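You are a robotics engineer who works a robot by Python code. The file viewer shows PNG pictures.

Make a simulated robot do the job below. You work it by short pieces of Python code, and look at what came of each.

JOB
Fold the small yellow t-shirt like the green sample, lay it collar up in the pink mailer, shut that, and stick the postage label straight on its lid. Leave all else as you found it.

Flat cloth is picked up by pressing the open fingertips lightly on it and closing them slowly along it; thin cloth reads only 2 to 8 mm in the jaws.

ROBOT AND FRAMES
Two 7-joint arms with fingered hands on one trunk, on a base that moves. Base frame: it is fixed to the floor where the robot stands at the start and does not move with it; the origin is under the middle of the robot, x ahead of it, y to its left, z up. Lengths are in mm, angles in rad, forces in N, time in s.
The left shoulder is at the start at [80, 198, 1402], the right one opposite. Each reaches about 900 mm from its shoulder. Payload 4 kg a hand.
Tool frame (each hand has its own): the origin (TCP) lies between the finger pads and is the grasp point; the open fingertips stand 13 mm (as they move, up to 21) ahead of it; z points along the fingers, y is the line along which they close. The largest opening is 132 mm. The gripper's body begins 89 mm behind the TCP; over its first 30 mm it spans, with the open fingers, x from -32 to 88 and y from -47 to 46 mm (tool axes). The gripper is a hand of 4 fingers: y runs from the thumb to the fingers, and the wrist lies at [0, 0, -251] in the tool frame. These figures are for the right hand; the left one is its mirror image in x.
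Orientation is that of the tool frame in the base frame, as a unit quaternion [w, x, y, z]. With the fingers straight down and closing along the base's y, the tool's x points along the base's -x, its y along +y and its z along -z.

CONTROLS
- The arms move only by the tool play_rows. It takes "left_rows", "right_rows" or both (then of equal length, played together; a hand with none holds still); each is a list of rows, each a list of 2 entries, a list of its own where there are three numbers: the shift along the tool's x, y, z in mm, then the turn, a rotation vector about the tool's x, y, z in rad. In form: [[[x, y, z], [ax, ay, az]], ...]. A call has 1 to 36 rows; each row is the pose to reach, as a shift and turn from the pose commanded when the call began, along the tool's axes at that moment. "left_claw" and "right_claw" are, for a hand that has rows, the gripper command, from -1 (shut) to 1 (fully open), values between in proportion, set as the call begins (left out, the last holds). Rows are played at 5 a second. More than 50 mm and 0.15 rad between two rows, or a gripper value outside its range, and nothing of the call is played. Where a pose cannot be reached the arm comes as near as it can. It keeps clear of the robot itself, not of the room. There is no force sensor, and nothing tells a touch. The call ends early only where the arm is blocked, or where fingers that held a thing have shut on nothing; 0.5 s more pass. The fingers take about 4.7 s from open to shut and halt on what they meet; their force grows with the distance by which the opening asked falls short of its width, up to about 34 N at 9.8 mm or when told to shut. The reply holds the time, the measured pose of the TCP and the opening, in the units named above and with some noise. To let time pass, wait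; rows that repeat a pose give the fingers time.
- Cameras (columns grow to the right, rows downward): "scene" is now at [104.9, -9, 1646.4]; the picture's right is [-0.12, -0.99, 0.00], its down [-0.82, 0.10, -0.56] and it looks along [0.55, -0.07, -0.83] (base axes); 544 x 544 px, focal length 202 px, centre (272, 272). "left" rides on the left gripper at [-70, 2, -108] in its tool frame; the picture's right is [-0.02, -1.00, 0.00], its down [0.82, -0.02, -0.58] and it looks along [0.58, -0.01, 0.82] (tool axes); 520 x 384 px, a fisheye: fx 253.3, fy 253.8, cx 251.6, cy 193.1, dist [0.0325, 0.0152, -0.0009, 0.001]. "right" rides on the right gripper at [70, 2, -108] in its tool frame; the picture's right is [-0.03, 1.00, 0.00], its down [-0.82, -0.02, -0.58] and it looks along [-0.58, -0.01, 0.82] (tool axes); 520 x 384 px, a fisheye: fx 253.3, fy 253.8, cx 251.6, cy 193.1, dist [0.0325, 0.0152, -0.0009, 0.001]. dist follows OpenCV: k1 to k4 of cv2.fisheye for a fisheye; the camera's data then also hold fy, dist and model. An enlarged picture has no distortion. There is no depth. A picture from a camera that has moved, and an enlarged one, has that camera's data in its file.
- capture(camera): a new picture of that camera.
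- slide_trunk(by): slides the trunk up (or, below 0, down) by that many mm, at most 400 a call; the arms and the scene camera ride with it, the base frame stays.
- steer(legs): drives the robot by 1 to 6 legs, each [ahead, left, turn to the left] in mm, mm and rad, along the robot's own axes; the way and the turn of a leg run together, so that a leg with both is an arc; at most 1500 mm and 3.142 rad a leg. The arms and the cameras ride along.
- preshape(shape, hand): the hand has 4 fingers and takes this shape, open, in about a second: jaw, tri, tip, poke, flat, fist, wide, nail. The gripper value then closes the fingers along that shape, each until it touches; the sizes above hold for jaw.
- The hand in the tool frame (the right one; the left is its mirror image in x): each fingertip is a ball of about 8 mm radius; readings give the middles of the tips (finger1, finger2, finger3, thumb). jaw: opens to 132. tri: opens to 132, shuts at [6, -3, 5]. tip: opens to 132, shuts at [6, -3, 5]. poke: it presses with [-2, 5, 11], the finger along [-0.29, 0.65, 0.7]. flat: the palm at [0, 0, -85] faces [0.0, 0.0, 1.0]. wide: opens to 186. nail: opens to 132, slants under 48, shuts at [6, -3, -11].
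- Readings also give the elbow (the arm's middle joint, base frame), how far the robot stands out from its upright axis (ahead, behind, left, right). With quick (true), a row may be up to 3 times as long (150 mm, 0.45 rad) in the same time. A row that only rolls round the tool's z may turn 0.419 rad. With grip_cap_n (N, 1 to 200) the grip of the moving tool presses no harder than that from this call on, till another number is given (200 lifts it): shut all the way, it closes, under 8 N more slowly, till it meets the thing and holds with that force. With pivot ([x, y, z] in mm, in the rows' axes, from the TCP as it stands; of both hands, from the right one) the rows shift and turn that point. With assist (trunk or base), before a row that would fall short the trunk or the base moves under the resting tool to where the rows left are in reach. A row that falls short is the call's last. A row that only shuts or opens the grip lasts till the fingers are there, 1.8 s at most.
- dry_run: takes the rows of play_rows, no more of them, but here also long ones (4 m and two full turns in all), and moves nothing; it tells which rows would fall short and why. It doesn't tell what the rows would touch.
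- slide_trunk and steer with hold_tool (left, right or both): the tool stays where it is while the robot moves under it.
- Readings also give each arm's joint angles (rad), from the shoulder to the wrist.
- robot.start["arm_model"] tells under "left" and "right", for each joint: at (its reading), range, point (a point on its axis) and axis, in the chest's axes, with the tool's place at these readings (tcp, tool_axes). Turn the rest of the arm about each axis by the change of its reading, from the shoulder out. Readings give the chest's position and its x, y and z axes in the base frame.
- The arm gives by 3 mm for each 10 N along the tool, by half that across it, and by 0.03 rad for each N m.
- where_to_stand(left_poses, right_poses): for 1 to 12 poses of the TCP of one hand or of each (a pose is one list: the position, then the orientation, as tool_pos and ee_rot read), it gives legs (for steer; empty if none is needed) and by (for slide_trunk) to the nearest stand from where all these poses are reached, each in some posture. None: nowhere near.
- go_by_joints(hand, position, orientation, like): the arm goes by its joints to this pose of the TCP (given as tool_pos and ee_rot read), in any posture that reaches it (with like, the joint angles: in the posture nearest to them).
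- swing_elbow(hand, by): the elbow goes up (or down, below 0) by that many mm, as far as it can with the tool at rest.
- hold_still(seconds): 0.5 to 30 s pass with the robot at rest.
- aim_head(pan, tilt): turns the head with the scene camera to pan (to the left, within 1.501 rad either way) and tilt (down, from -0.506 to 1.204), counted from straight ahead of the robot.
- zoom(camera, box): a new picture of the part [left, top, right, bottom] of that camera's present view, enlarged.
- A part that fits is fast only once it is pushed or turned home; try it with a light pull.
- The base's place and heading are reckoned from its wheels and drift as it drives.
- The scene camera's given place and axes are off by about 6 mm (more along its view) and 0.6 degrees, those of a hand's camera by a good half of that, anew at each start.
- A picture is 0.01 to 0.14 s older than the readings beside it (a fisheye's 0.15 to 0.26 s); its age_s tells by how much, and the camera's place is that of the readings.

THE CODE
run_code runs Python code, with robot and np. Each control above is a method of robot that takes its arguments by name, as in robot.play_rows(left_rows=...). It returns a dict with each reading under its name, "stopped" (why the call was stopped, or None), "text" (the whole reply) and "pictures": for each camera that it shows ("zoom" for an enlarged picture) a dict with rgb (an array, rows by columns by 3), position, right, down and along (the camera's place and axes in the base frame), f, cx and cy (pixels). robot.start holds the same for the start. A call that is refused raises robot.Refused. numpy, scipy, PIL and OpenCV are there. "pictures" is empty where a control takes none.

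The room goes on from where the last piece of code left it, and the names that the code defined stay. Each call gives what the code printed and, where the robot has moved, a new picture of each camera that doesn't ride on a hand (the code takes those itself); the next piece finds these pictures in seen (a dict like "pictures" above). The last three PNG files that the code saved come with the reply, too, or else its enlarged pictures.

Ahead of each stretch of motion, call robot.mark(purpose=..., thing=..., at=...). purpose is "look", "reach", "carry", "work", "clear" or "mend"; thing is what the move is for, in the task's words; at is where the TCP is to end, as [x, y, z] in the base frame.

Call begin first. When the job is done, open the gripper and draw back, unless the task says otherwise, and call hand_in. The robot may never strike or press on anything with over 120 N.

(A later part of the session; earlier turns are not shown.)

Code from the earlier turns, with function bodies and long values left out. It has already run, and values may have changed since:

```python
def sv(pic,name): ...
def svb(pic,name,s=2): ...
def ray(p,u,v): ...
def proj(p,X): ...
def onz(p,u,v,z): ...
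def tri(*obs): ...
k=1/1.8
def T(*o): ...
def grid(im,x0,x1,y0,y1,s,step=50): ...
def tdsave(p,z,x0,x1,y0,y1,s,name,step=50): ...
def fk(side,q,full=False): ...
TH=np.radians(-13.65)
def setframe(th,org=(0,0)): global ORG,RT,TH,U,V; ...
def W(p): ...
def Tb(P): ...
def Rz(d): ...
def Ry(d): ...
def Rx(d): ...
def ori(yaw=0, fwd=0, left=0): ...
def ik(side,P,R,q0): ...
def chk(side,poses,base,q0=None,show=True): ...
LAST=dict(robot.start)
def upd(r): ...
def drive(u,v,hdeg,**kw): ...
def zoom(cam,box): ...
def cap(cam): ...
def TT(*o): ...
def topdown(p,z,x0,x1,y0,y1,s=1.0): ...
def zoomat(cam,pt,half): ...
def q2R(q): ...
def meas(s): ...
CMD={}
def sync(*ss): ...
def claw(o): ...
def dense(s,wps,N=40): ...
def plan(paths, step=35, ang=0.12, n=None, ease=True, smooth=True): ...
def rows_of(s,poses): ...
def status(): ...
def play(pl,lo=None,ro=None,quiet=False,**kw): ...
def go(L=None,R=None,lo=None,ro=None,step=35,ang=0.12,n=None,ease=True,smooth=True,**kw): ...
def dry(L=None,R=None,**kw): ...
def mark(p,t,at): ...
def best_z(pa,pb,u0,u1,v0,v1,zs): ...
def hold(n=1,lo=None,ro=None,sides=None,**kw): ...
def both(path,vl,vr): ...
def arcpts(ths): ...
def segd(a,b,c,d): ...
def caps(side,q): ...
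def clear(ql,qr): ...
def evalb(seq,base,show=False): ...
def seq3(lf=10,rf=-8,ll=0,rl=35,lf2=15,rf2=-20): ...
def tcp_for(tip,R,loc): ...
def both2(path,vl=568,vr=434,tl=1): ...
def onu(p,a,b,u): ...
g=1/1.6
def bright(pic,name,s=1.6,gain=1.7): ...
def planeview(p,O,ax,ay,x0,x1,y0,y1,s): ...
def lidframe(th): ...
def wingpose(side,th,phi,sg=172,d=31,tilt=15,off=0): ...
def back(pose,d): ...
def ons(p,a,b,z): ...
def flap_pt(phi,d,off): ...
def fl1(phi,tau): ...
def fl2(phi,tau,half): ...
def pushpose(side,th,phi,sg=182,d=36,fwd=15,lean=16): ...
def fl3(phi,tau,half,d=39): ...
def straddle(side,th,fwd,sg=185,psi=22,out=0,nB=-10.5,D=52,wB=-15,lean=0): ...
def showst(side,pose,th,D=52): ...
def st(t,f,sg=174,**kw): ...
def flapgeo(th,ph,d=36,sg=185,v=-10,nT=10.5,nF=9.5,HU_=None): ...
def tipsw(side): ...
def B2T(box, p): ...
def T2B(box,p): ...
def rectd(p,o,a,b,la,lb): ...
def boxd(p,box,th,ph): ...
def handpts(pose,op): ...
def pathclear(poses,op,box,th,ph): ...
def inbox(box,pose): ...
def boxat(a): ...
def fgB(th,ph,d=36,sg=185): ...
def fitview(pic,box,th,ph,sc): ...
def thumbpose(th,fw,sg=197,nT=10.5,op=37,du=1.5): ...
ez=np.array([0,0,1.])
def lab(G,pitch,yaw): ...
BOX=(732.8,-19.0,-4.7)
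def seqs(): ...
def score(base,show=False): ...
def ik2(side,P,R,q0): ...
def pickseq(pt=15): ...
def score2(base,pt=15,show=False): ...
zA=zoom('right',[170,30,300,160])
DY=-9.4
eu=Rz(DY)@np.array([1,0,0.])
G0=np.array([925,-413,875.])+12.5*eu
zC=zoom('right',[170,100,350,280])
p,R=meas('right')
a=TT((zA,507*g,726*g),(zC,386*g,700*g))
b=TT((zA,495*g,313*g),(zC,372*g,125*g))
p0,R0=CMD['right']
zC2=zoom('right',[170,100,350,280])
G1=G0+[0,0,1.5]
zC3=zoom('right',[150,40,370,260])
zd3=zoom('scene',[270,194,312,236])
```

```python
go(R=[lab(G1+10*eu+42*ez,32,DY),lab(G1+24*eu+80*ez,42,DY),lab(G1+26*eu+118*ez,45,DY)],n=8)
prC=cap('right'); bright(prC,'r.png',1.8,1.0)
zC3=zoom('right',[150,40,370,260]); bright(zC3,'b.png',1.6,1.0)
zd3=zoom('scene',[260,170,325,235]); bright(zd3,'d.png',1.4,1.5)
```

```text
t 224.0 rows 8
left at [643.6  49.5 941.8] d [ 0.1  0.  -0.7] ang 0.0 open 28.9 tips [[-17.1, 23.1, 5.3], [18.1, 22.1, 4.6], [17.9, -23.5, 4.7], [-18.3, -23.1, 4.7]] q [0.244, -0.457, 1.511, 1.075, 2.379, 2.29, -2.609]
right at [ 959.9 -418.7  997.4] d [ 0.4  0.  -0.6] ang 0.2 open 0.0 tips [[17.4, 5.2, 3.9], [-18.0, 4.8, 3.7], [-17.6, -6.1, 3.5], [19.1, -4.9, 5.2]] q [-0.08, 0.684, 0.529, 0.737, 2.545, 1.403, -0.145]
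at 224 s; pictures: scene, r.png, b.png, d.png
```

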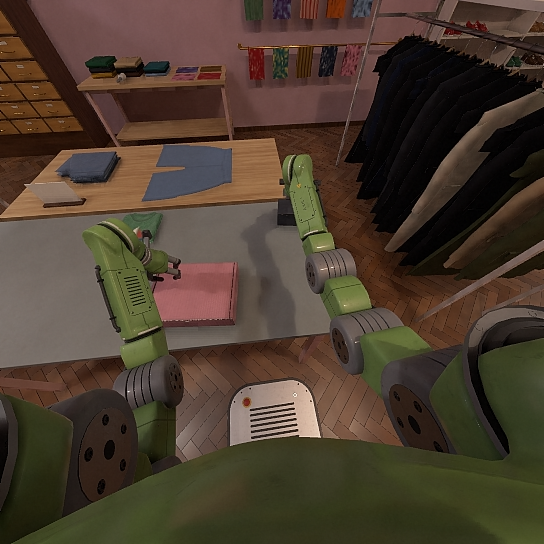

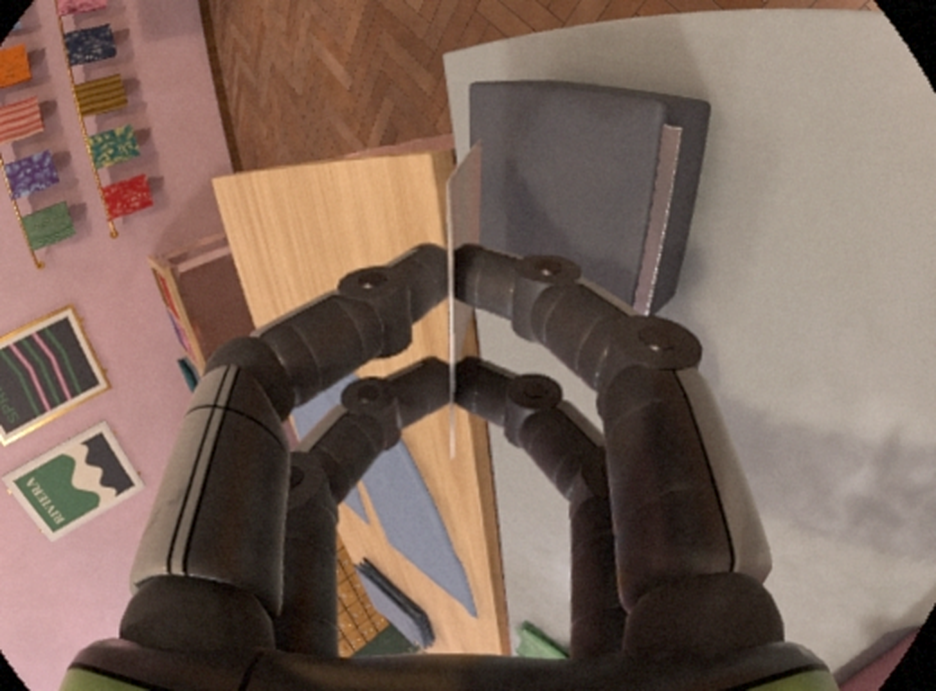

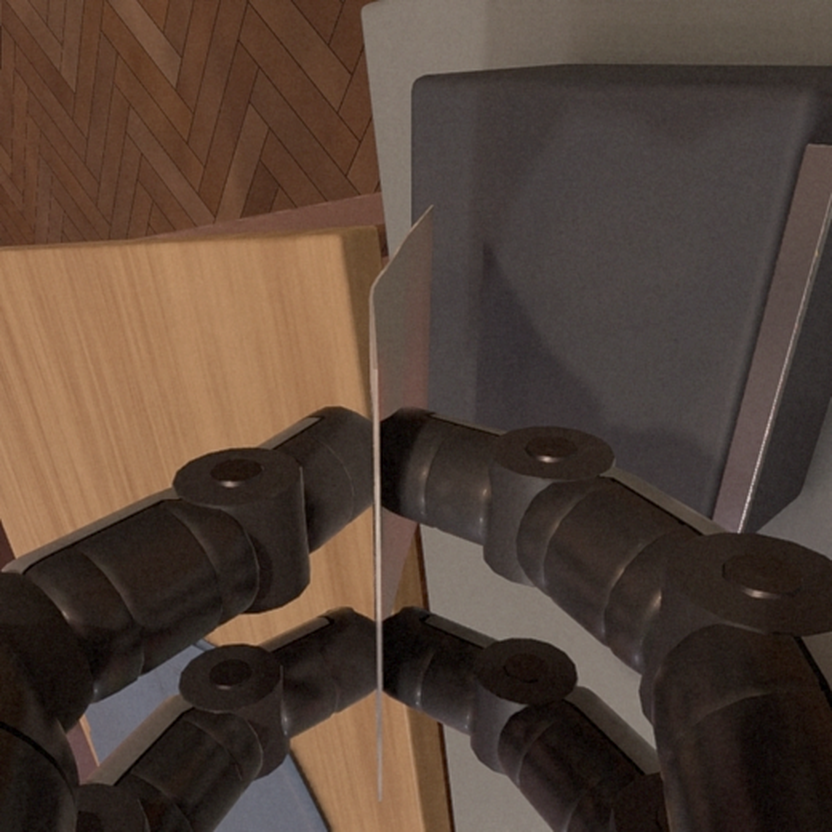

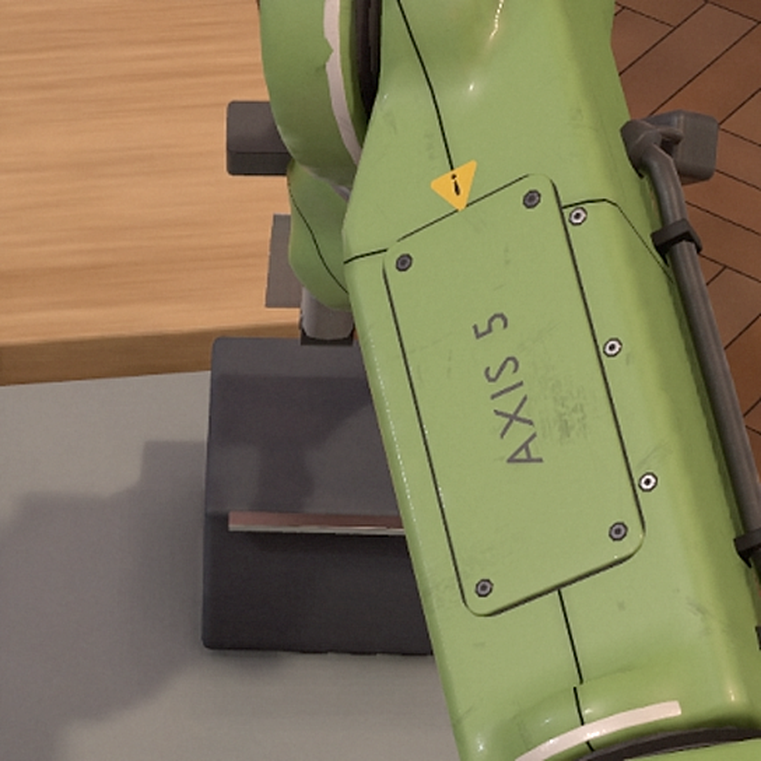

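```python
ZL=864.5
FARU=-113+58.5
def layR(back_,h,pitch,vv=0): return inbox(BOX,lab(np.array([FARU-back_,vv,ZL+h]),pitch,0))
def pressL(dist,h,vv=0,fw=0): 
    R=ori(0,fw,0); return inbox(BOX,(tcp_for([FARU-dist,vv,ZL+8+h],R,[0,0,5]),R))
for bu in (30,70):
  for bv in (10,50,90):
    for cz in (1330,1380):
        sq=[(pressL(10,70,60),layR(66,110,42)),(pressL(32,0),layR(96,22,45))]
        e,c=evalb(sq,(bu,bv,0,cz)); print((bu,bv,cz),'err %.0f clear %.0f'%(e,c))
evalb(sq,(45,50,0,1380),True)
# label outline in the tool frame, right edge
p,R=meas('right')
def ontoolx(pic,x,y,xt,p,R):
    a=ons(pic,x,y,900); c=Tb(pic['position']); a=R.T@(a-p); c=R.T@(c-p); t=(xt-c[0])/(a[0]-c[0]); return c+t*(a-c)
for x,y in [(376,370),(371,288),(388,262),(433,206)]: print(ontoolx(zC3,x*g,y*g,36.3,p,R))
print('left near corner',ontoolx(zC3,381*g,800*g,-40.5,p,R))
```

```text
(30, 10, 1330) err 0 clear -10
(30, 10, 1380) err 0 clear 11
(30, 50, 1330) err 0 clear 7
(30, 50, 1380) err 0 clear 21
(30, 90, 1330) err 0 clear 21
(30, 90, 1380) err 10 clear 14
(70, 10, 1330) err 0 clear -15
(70, 10, 1380) err 0 clear -0
(70, 50, 1330) err 0 clear 0
(70, 50, 1380) err 0 clear 16
(70, 90, 1330) err 0 clear 17
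(70, 90, 1380) err 0 clear 22
[673.4  46.1 947.5] [609.   -8.8 977.8] err 0 0 clear 24 -0.35 0.71 0.45 0.45 2.49 1.98 -1.95 | -0.48 -0.28 0.59 1.63 2.29 1.44 0.14
[646.6 -11.9 877.5] [579.3  -6.4 890. ] err 0 0 clear 22 -0.46 0.85 0.17 0.40 2.62 1.70 -1.71 | -0.51 -0.31 0.46 1.56 2.32 1.26 0.33
[ 36.3   1.5 -14.2]
[36.3  0.6 22.7]
[36.3  3.5 39.4]
[36.3 14.2 91.2]
left near corner [-40.5   0.3 -14.6]
at 224 s; pictures: none, as the robot has not moved
```

```python
def holdL(dist,h,lean=14,vv=0):
    R=ori(0,0,-lean); return inbox(BOX,(tcp_for([FARU-dist,vv,ZL+8+h],R,[0,22.6,5]),R))
P=holdL(32,0); print([np.round(T2B(BOX,P[0]+P[1]@np.array(t))) for t in LAST['left_fingertips']])
for bu in (40,70):
  for bv in (30,70):
    for cz in (1340,1380):
        sq=[(holdL(25,70,14,50),layR(66,110,42)),(holdL(32,0),layR(96,22,44))]
        e,c=evalb(sq,(bu,bv,0,cz)); print((bu,bv,cz),'err %.0f clear %.0f'%(e,c))
evalb(sq+[(pressL(32,0),layR(200,120,44,-100))],(60,55,0,1370),True)
```

```text
[array([-69.,   0., 872.]), array([-105.,   -0.,  873.]), array([-104.,  -45.,  884.]), array([-68., -44., 884.])]
(40, 30, 1340) err 0 clear 11
(40, 30, 1380) err 0 clear 11
(40, 70, 1340) err 0 clear 11
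(40, 70, 1380) err 3 clear 11
(70, 30, 1340) err 0 clear 11
(70, 30, 1380) err 0 clear 11
(70, 70, 1340) err 0 clear 11
(70, 70, 1380) err 0 clear 11
[656.   16.7 952.8] [609.   -8.8 977.8] err 0 0 clear 11 -0.32 0.46 0.70 0.55 2.70 2.04 -1.98 | -0.48 -0.33 0.60 1.70 2.28 1.49 0.12
[644.9 -32.6 882.8] [579.2  -6.4 890. ] err 0 0 clear 23 -0.41 0.58 0.46 0.50 2.84 1.75 -1.80 | -0.53 -0.36 0.47 1.63 2.30 1.28 0.34
[646.6 -11.9 877.5] [467.4 -97.5 988. ] err 0 0 clear 107 -0.48 0.69 0.39 0.39 2.59 1.78 -1.72 | -0.38 -0.86 0.58 2.21 2.38 1.43 0.06
at 224 s; pictures: none, as the robot has not moved
```

```python
mark('carry','postage label',layR(96,22,44)[0])
r=upd(robot.slide_trunk(by=115)); print(r['stopped'],r['chest position'])
drive(55,50,0); sync(); status()
x,y,h=LAST['robot x, y, heading']; b_=Tb([x,y,0]); BASE=(b_[0],b_[1],np.degrees(h-TH),LAST['chest position'][2]); print(BASE)
zb=zoom('scene',[215,235,315,335]); bright(zb,'b.png',1.8,1.3)
pl=cap('left'); bright(pl,'l.png',1.8,1.1)
```

```text
None [71.4, -269.1, 1364.6]
base [52.3 45.8  0. ] 0.24278759393873584 None
left at [ 571.3  337.8 1056. ] d [0. 0. 0.] ang 0.0 open 28.9 tips [[-17.1, 23.1, 5.3], [18.1, 22.1, 4.6], [17.9, -23.5, 4.7], [-18.3, -23.1, 4.7]] q [0.244, -0.459, 1.525, 1.066, 2.377, 2.293, -2.609]
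right at [ 884.1 -132.1 1112.4] d [0. 0. 0.] ang 0.0 open 0.0 tips [[17.4, 5.2, 3.9], [-18.2, 5.5, 4.1], [-19.0, -5.2, 3.6], [19.1, -4.9, 5.2]] q [-0.079, 0.679, 0.546, 0.726, 2.548, 1.405, -0.145]
(np.float64(52.261249440746006), np.float64(45.82752237348345), np.float64(0.24278759393873584), 1364.7)
at 229 s; pictures: scene, b.png, l.png
```

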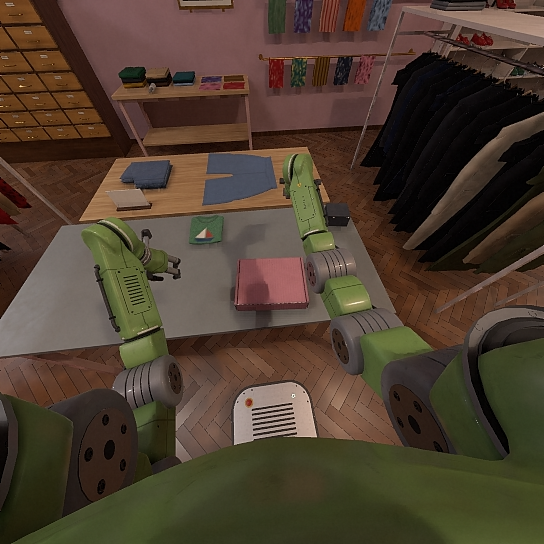

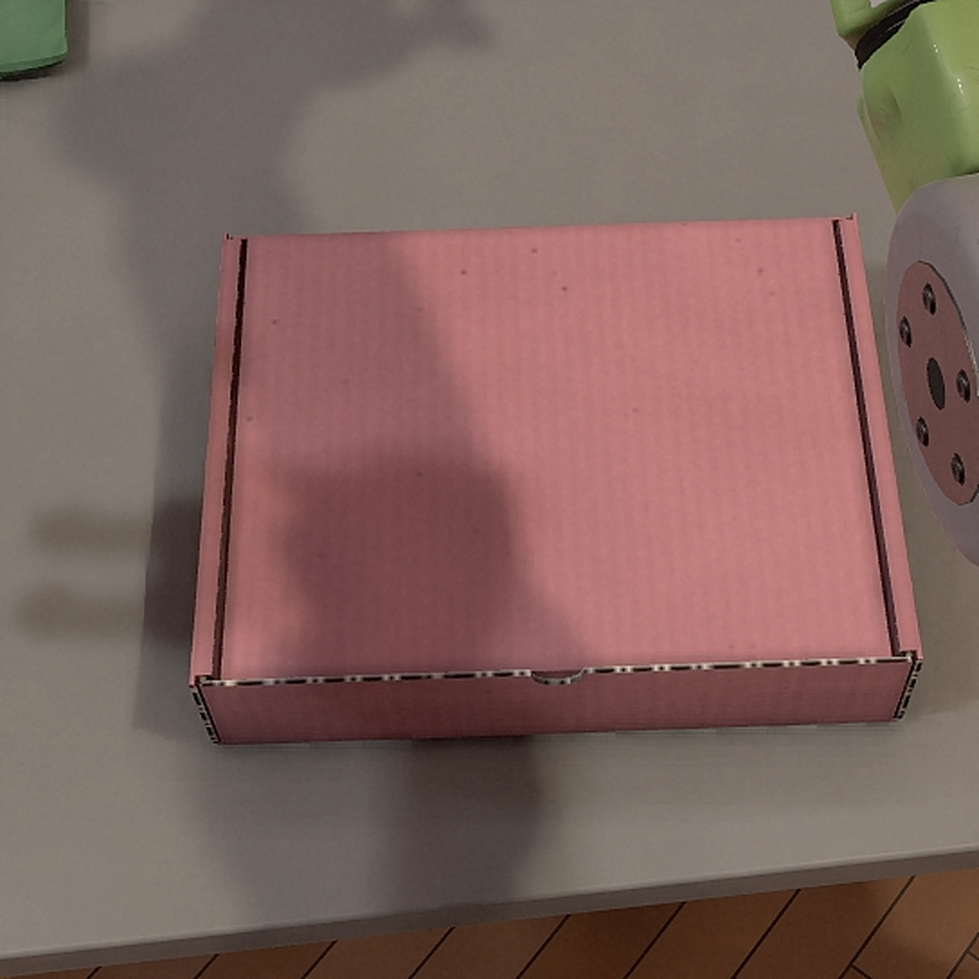

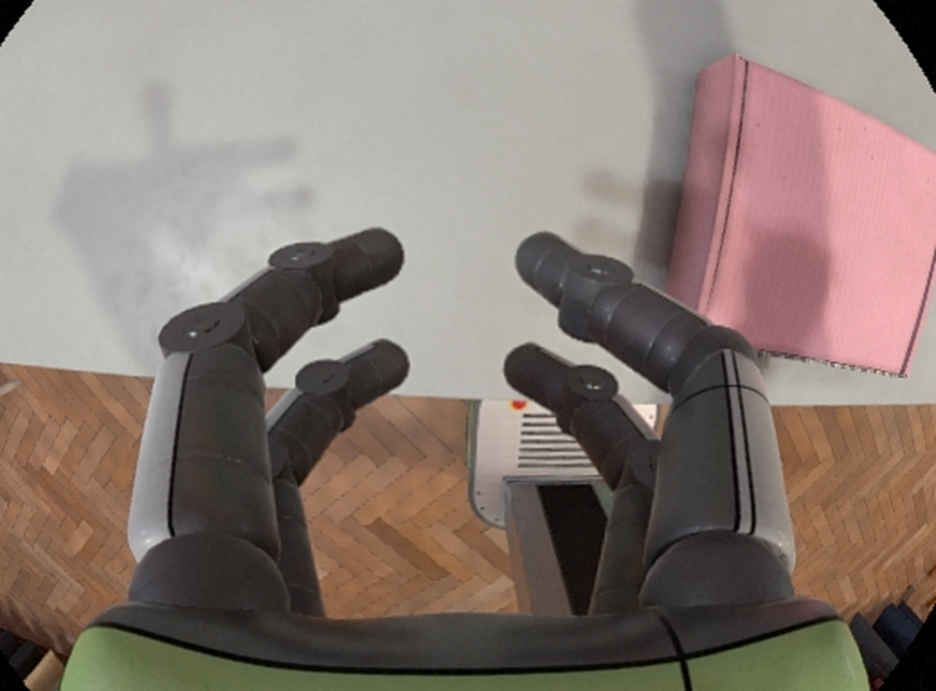

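```python
cs=[ons(zb,x*k,y*k,866) for x,y in [(190,685),(923,656),(857,214),(224,235)]]; print(np.array(cs))
ya=[np.degrees(np.arctan2(-(cs[0]-cs[1])[0],(cs[0]-cs[1])[1])),np.degrees(np.arctan2(-(cs[3]-cs[2])[0],(cs[3]-cs[2])[1])),np.degrees(np.arctan2((cs[3]-cs[0])[1],(cs[3]-cs[0])[0])),np.degrees(np.arctan2((cs[2]-cs[1])[1],(cs[2]-cs[1])[0]))]; print(ya)
print('left cam',ons(pl,738*k,54*k,865),ons(pl,907*k,377*k,865))
cen=np.mean(cs,axis=0); yw=float(np.mean(ya)); H_=cen+Rz(yw)@np.array([113.5,0,0]); BOX=(H_[0],H_[1],yw); print(BOX)
hov=layR(64,108,41)
Lw=inbox(BOX,(np.array([-75,130,965.]),ori(0,6,-6)))
evalb([(Lw,hov)],BASE,True)
print(dry([Lw],[hov]))
```

```text
[[ 517.   147.9  866. ]
 [ 495.  -152.   866. ]
 [ 725.1 -171.2  866. ]
 [ 747.3  128.8  866. ]]
[np.float64(-4.1972928990019005), np.float64(-4.238167028820335), np.float64(-4.751813482210897), np.float64(-4.786243900763637)]
left cam [747.8 128.4 865. ] [ 493.3 -151.7  865. ]
(np.float64(734.2437223394018), np.float64(-20.512217769611993), -4.493379327699193)
[669.7 115.  965. ] [612.3 -10.9 975.8] err 0 0 clear 74 -0.20 0.31 0.88 0.62 2.52 2.09 -2.15 | -0.49 -0.31 0.62 1.66 2.27 1.46 0.13
11 every row is in reach
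left fingertips at the last pose, as now bent (base frame): [[703.0, -32.0, 960.0], [668.0, -22.0, 956.0], [654.0, -64.0, 960.0], [688.0, -75.0, 964.0]]
right fingertips at the last pose, as now bent (base frame): [[586.0, -173.0, 969.0], [597.0, -139.0, 969.0], [604.0, -141.0, 977.0], [593.0, -176.0, 976.0]]
None
at 229 s; pictures: scene
```

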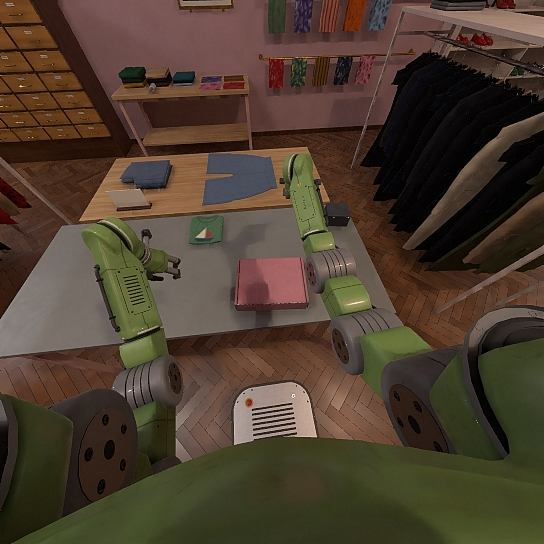

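```python
mark('carry','postage label',layR(96,22,44)[0])
go(L=[Lw],R=[hov],step=36)
pl=cap('left'); bright(pl,'l.png',1.8,1.1)
pr=cap('right'); bright(pr,'r.png',1.8,1.1)
zL=zoom('left',[300,90,500,290]); bright(zL,'b.png',1.6,1.1)
```

```text
t 231.5 rows 11
left at [670.  112.9 964.7] d [ 0.3 -2.1 -0.3] ang 0.2 open 28.9 tips [[-17.1, 23.1, 5.3], [18.1, 22.1, 4.6], [17.9, -23.5, 4.7], [-18.3, -23.1, 4.7]] q [-0.206, 0.278, 0.925, 0.623, 2.505, 2.112, -2.152]
right at [612.4 -12.5 975.7] d [ 0.  -1.6 -0.1] ang 0.1 open 0.0 tips [[17.4, 5.2, 3.9], [-18.2, 5.5, 4.1], [-19.0, -5.2, 3.6], [19.1, -4.9, 5.2]] q [-0.489, -0.428, 0.812, 1.555, 2.281, 1.428, 0.161]
at 232 s; pictures: scene, l.png, r.png, b.png
```

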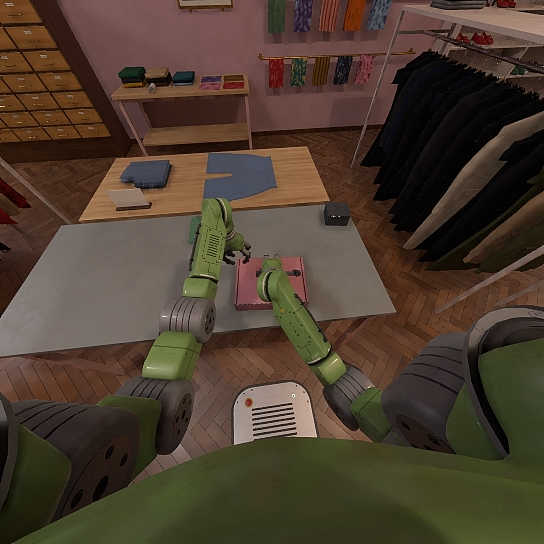

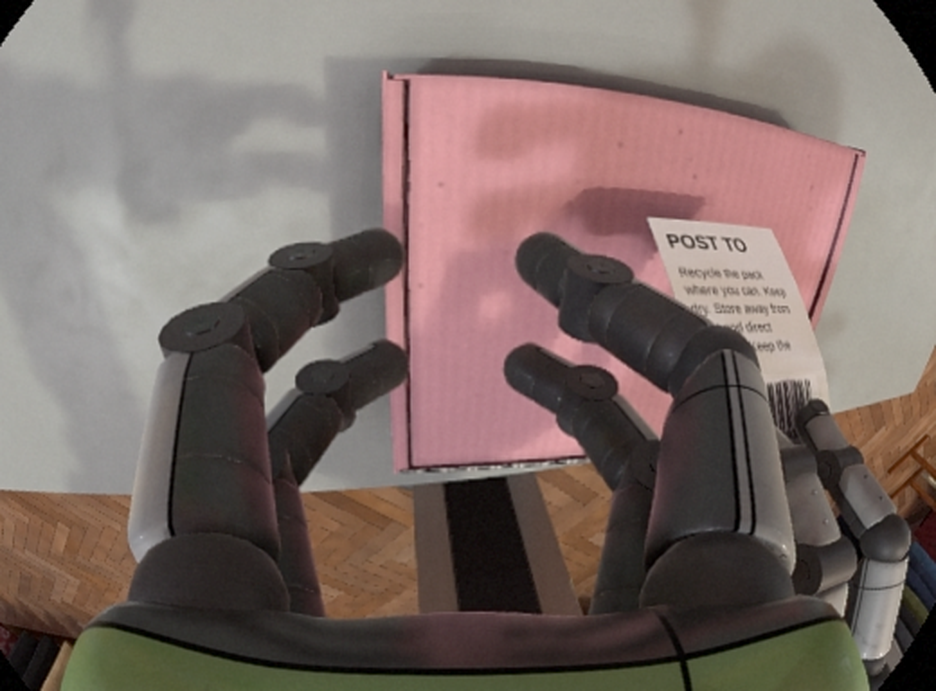

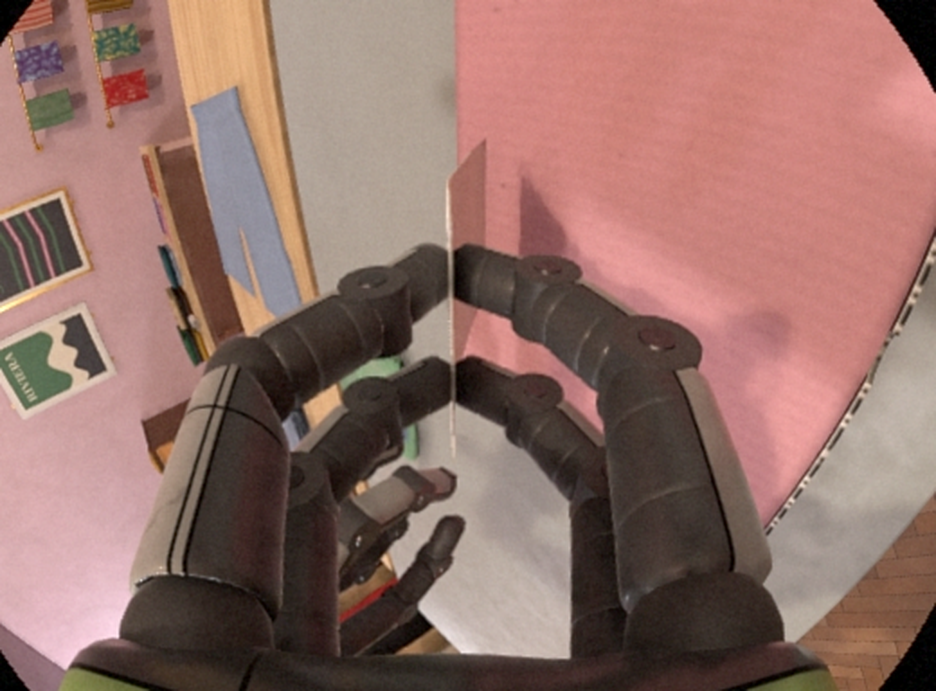

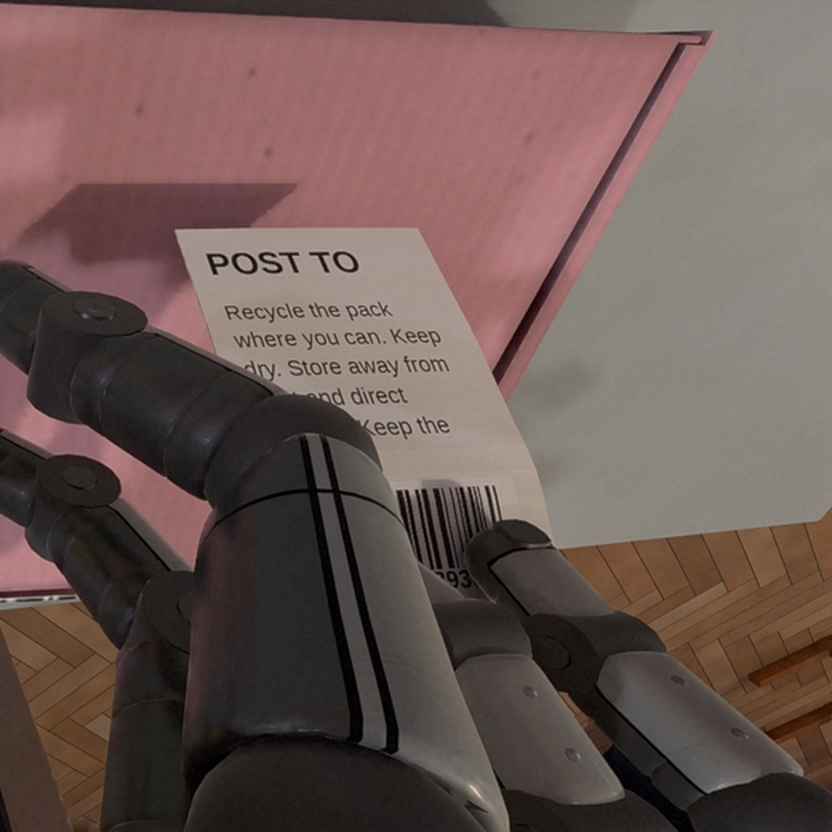

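```python
fr=TT((zL,417*g,228*g),(pr,487*k,139*k)); print('far right',fr,T2B(BOX,fr[0]))
z_=fr[0][2]
for z in (z_-4,z_,z_+4):
    a=T2B(BOX,ons(zL,175*g,229*g,z)); b=T2B(BOX,ons(zL,417*g,228*g,z)); print(a,b,'w %.1f yaw %.1f'%(np.linalg.norm(a-b),np.degrees(np.arctan2(-(a-b)[0],(a-b)[1]))))
a=T2B(BOX,ons(zL,0*g,7*g,866)); b=T2B(BOX,ons(zL,680*g,33*g,866)); print('hinge line',a,b,'yaw %.1f'%np.degrees(np.arctan2(-(a-b)[0],(a-b)[1])))
print('corners',[T2B(BOX,ons(pl,x*k,y*k,865)) for x,y in [(385,72),(866,151),(394,472)]])
p,R=meas('right'); print('grip',T2B(BOX,p+R@np.array([0,0,4.])))
```

```text
far right (array([675.2, -54.4, 897.5]), [2.2, 2.2]) [-56.2 -38.4 897.5]
[-56.3  33.1 893.5] [-55.9 -44.8 893.5] w 77.9 yaw 0.3
[-55.4  35.5 897.5] [-55.  -40.8 897.5] w 76.3 yaw 0.3
[-54.6  37.8 901.5] [-54.2 -36.7 901.5] w 74.6 yaw 0.3
hinge line [ -1.4  84.9 866. ] [  -1.6 -135.2  866. ] yaw -0.0
corners [array([  1.3, 150. , 865. ]), array([  -0.4, -148.1,  865. ]), array([-228. ,  153.1,  865. ])]
grip [-119.1   -1.6  973.1]
at 232 s; pictures: none, as the robot has not moved
```

```python
seq=[layR(*a,vv=3) for a in [(64,80,41),(73,68,41),(84,52,42),(91,36,43),(94,22,44)]]
pR=plan({'right':seq},n=10)['right']
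pL=plan({'left':[holdL(28,75,10,45),holdL(32,30,11,8)]},n=10)['left']
evalb(list(zip(pL,pR))[1::2],BASE,True)
play({'left':pL,'right':pR})
pl=cap('left'); bright(pl,'l.png',1.8,1.1)
pr=cap('right'); bright(pr,'r.png',1.8,1.1)
zR=zoom('right',[120,30,340,250]); bright(zR,'b.png',1.6,1.1)
```

```text
[665.5  85.  964.5] [612.6  -9.1 960.3] err 0 0 clear 57 -0.24 0.35 0.86 0.59 2.54 2.09 -2.10 | -0.49 -0.40 0.77 1.51 2.29 1.37 0.21
[659.8  46.2 961.9] [608.7  -7.5 941.1] err 0 0 clear 30 -0.30 0.42 0.79 0.55 2.57 2.08 -2.04 | -0.50 -0.40 0.73 1.50 2.29 1.31 0.27
[654.6  13.6 957.2] [595.   -6.6 923.7] err 0 0 clear 27 -0.35 0.51 0.71 0.51 2.61 2.06 -1.98 | -0.52 -0.42 0.71 1.50 2.29 1.29 0.31
[649.8 -12.7 937.1] [585.9  -5.8 904.2] err 0 0 clear 28 -0.39 0.55 0.62 0.50 2.67 1.97 -1.90 | -0.53 -0.43 0.68 1.49 2.29 1.27 0.35
[647.  -26.9 911.7] [582.8  -5.6 890. ] err 0 0 clear 25 -0.41 0.59 0.53 0.49 2.73 1.87 -1.84 | -0.53 -0.42 0.66 1.47 2.30 1.25 0.36
t 234.6 rows 10
left at [647.7 -28.1 911. ] d [ 0.8 -1.2 -0.7] ang 0.1 open 28.9 tips [[-17.1, 23.1, 5.3], [18.1, 22.1, 4.6], [17.9, -23.5, 4.7], [-18.3, -23.1, 4.7]] q [-0.414, 0.559, 0.559, 0.513, 2.707, 1.906, -1.85]
right at [582.8  -7.2 890.2] d [-0.1 -1.6  0.2] ang 0.2 open 0.0 tips [[17.4, 5.2, 3.9], [-18.2, 5.5, 4.1], [-19.0, -5.2, 3.6], [19.1, -4.9, 5.2]] q [-0.536, -0.44, 0.667, 1.499, 2.293, 1.271, 0.358]
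at 235 s; pictures: scene, l.png, r.png, b.png
```

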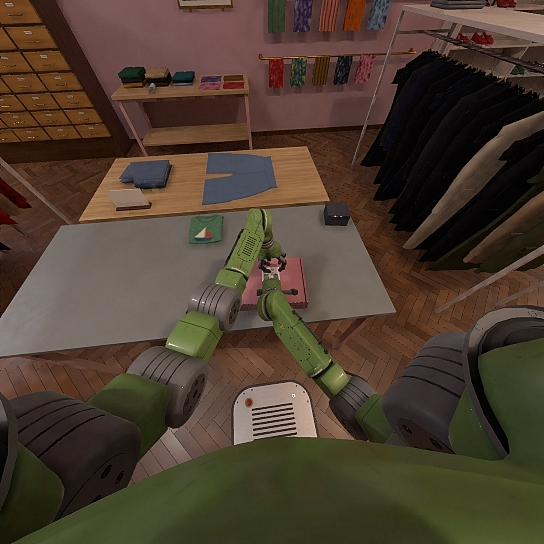

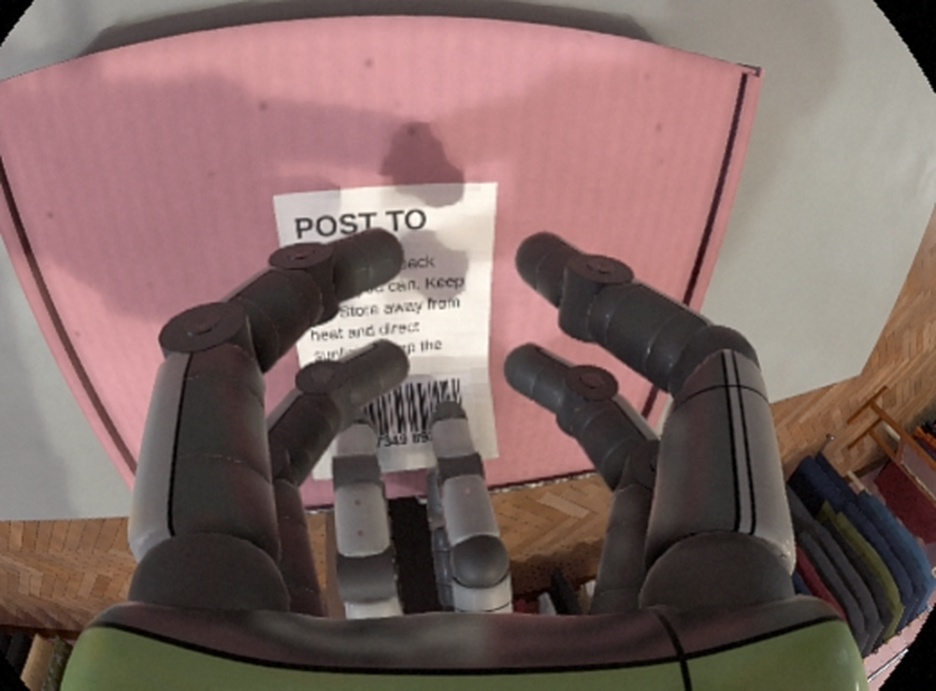

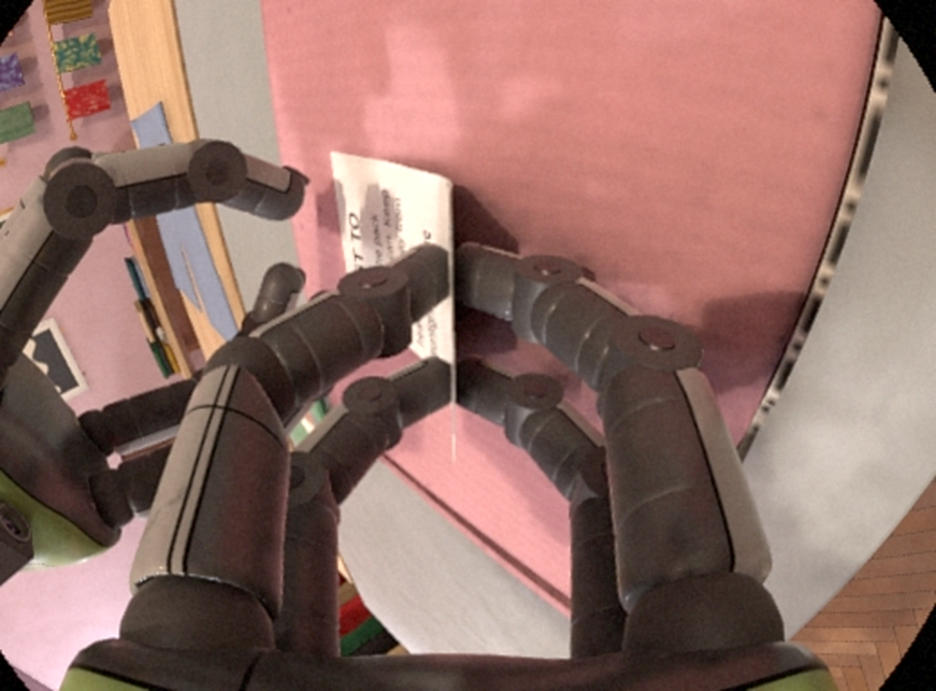

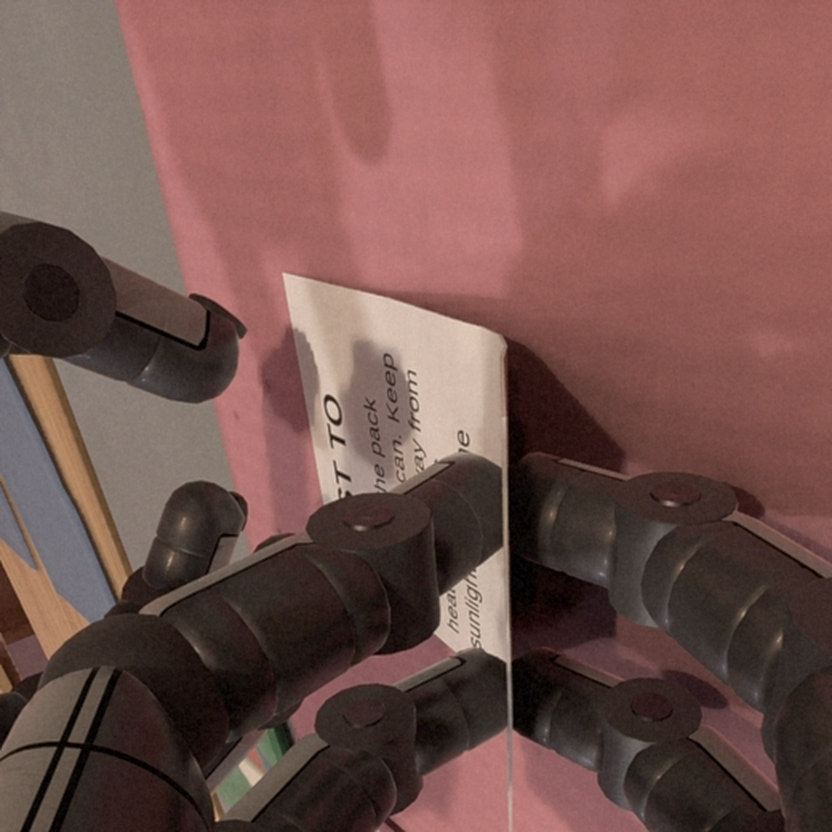

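```python
zL=zoom('left',[130,70,310,250]); 
a=T2B(BOX,ons(pl,273*k,195*k,866)); b=T2B(BOX,ons(pl,497*k,182*k,866)); print(a,b,'w %.1f yaw %.1f'%(np.linalg.norm(a-b),np.degrees(np.arctan2(-(a-b)[0],(a-b)[1]))))
a=T2B(BOX,ons(pl,60*k,60*k,866)); b=T2B(BOX,ons(pl,745*k,68*k,866)); print('hinge',a,b,'yaw %.1f'%np.degrees(np.arctan2(-(a-b)[0],(a-b)[1])))
print('right edge',[T2B(BOX,ons(zR,x*g,y*g,866)) for x,y in [(283,273),(388,297)]])
P=holdL(30,-1,11,0)
mark('work','postage label (press on)',P[0])
go(L=[holdL(30,6,11,0),P],n=5)
print([T2B(BOX,t) for t in tipsw('left')])
pl=cap('left'); bright(pl,'l.png',1.8,1.1)
zR=zoom('right',[120,30,340,250]); bright(zR,'b.png',1.6,1.1)
```

```text
[-56.1  39.  866. ] [-56.  -36.9 866. ] w 75.8 yaw 0.1
hinge [  0.  105.4 866. ] [  -2.9 -136.4  866. ] yaw -0.7
right edge [array([-55.4, -34.2, 866. ]), array([-95.5, -34.3, 866. ])]
t 235.9 rows 5
left at [650.  -35.9 883.6] d [ 1.7 -0.9  2.9] ang 0.2 open 29.2 tips [[-17.1, 23.1, 5.3], [18.1, 22.1, 4.6], [17.9, -23.5, 4.7], [-18.3, -23.1, 4.7]] q [-0.426, 0.634, 0.433, 0.476, 2.765, 1.785, -1.796]
right at [582.7  -6.9 889.9] d [-0.2 -1.3 -0.1] ang 0.2 open 0.0 tips [[17.4, 5.2, 3.9], [-18.2, 5.5, 4.1], [-19.0, -5.2, 3.6], [19.1, -4.9, 5.2]] q [-0.536, -0.438, 0.667, 1.497, 2.293, 1.271, 0.358]
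[array([-65.6,  -0.3, 874. ]), array([-100.8,   -1.1,  875. ]), array([-100.7,  -45.9,  883.4]), array([-64.5, -45.6, 883.3])]
at 236 s; pictures: scene, l.png, b.png
```

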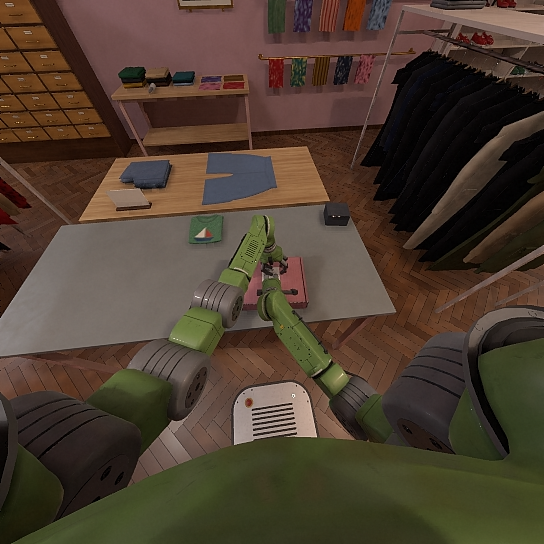

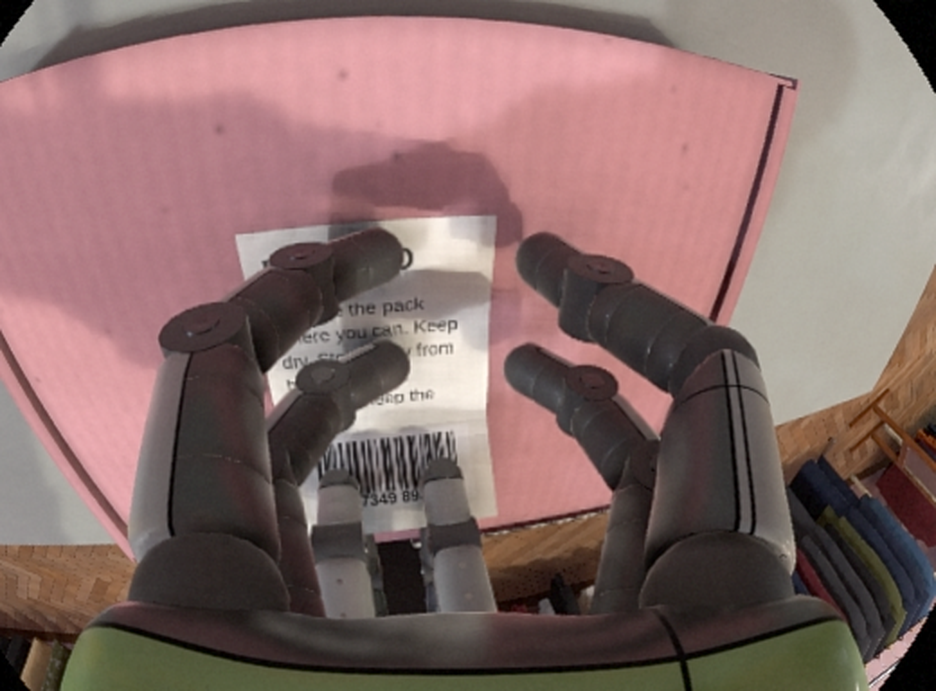

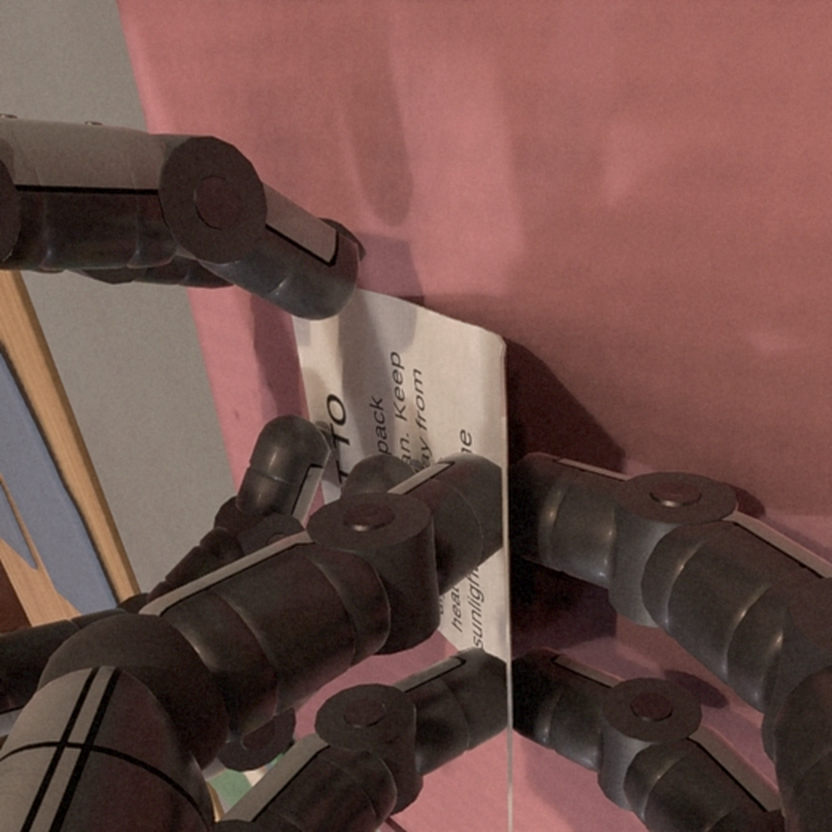

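```python
mark('clear','postage label',layR(150,50,44,3)[0])
go(R=[layR(94,27,44,3)],ro=28,n=4,ease=False)
print(LAST['right_opening'])
if LAST['right_opening']>8:
    go(R=[layR(112,32,44,3),layR(140,40,44,0)],n=5)
pl=cap('left'); bright(pl,'l.png',1.8,1.1)
zR=zoom('right',[120,30,340,250]); bright(zR,'b.png',1.6,1.1)
```

```text
t 237.1 rows 4
left at [650.  -35.9 883.3] d [ 1.7 -0.9  2.6] ang 0.3 open 29.4 tips [[-17.1, 23.1, 5.3], [18.1, 22.1, 4.6], [17.9, -23.5, 4.7], [-18.3, -23.1, 4.7]] q [-0.426, 0.634, 0.433, 0.476, 2.765, 1.785, -1.796]
right at [584.5  -6.2 895.1] d [ 1.6 -0.6  0.1] ang 0.3 open 28.4 tips [[18.2, 25.7, 5.1], [-17.4, 21.5, 4.3], [-17.9, -19.9, 5.2], [19.0, -21.2, 5.2]] q [-0.534, -0.44, 0.675, 1.503, 2.295, 1.279, 0.346]
28.4
t 238.6 rows 5
left at [649.6 -36.  883.4] d [ 1.3 -0.9  2.7] ang 0.2 open 29.7 tips [[-17.1, 23.1, 5.3], [17.9, 24.5, 4.8], [17.9, -23.5, 4.7], [-18.3, -23.1, 4.7]] q [-0.426, 0.634, 0.431, 0.478, 2.765, 1.782, -1.794]
right at [536.3  -6.7 907.7] d [-0.4 -1.7 -0.3] ang 0.1 open 28.9 tips [[17.6, 22.2, 4.8], [-19.1, 21.7, 5.6], [-18.3, -21.7, 4.4], [18.9, -22.4, 4.9]] q [-0.625, -0.583, 0.709, 1.641, 2.218, 1.365, 0.386]
at 239 s; pictures: scene, l.png, b.png
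```

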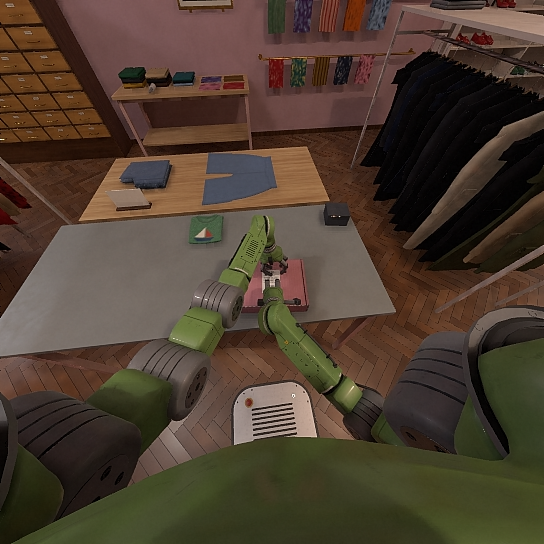

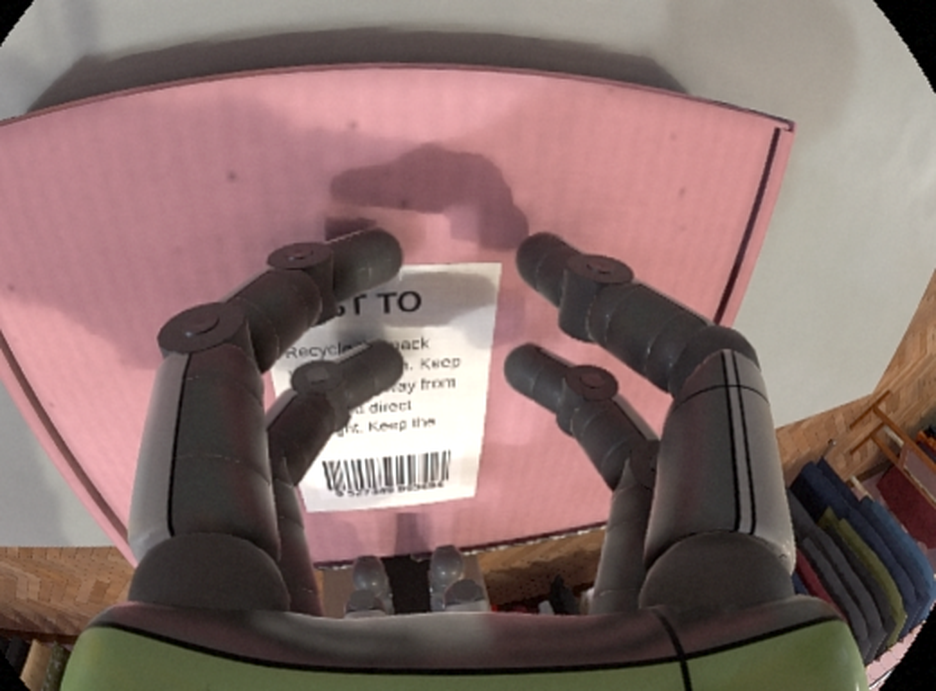

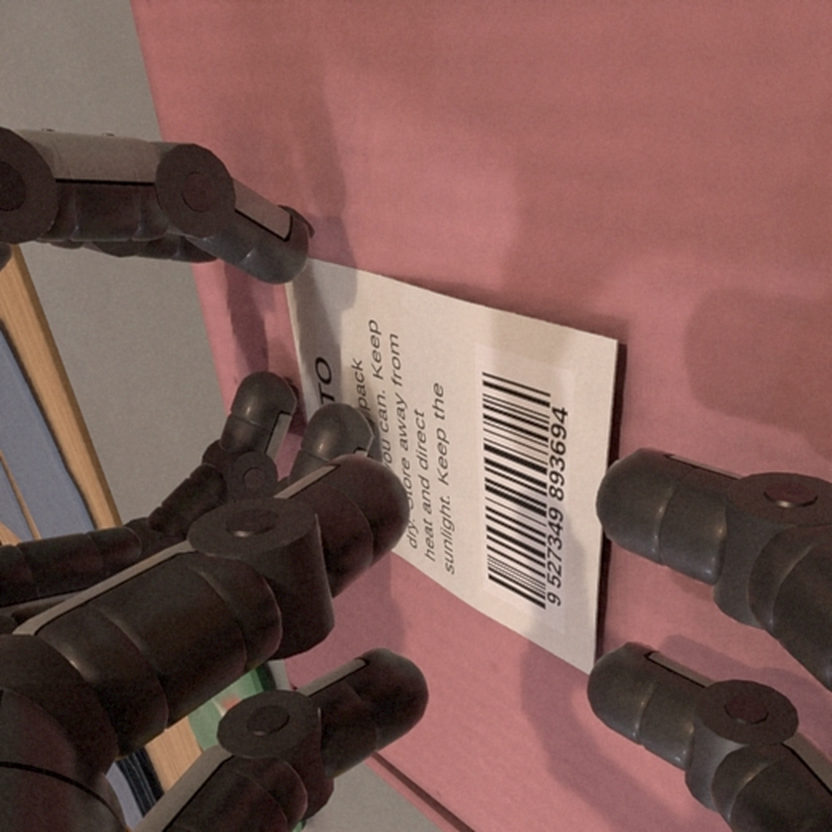

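```python
old=BOX
rr=ons(pl,795*k,122*k,866); h1=ons(pl,20*k,119*k,866); h2=ons(pl,400*k,65*k,866); print('RR',T2B(old,rr),'rear edge',T2B(old,h1),T2B(old,h2))
print('label L cam',[T2B(old,ons(pl,x*k,y*k,866)) for x,y in [(501,263),(476,496),(308,512)]])
print('label R cam',[T2B(old,ons(zR,x*g,y*g,866)) for x,y in [(312,258),(617,338),(592,674)]])
print('near R corner',T2B(old,TT((pl,476*k,496*k),(zR,617*g,338*g))[0]),'near L',T2B(old,TT((pl,308*k,512*k),(zR,592*g,674*g))[0]))
zb=zoom('scene',[225,240,325,325]); bright(zb,'b.png',1.8,1.3)
zL=zoom('left',[130,110,310,290]); bright(zL,'l.png',1.6,1.1)
```

```text
RR [ -16.  -148.1  866. ] rear edge [-12.5  97.3 866. ] [-14.   -9.4 866. ]
label L cam [array([-71.6, -39.3, 866. ]), array([-187.8,  -38.1,  866. ]), array([-185.5,   39.4,  866. ])]
label R cam [array([-85.9, -36.6, 866. ]), array([-186. ,  -33.6,  866. ]), array([-183.5,   44.8,  866. ])]
near R corner [-186.7  -35.9  867.4] near L [-185.3   40.6  867.6]
at 239 s; pictures: b.png, l.png
```

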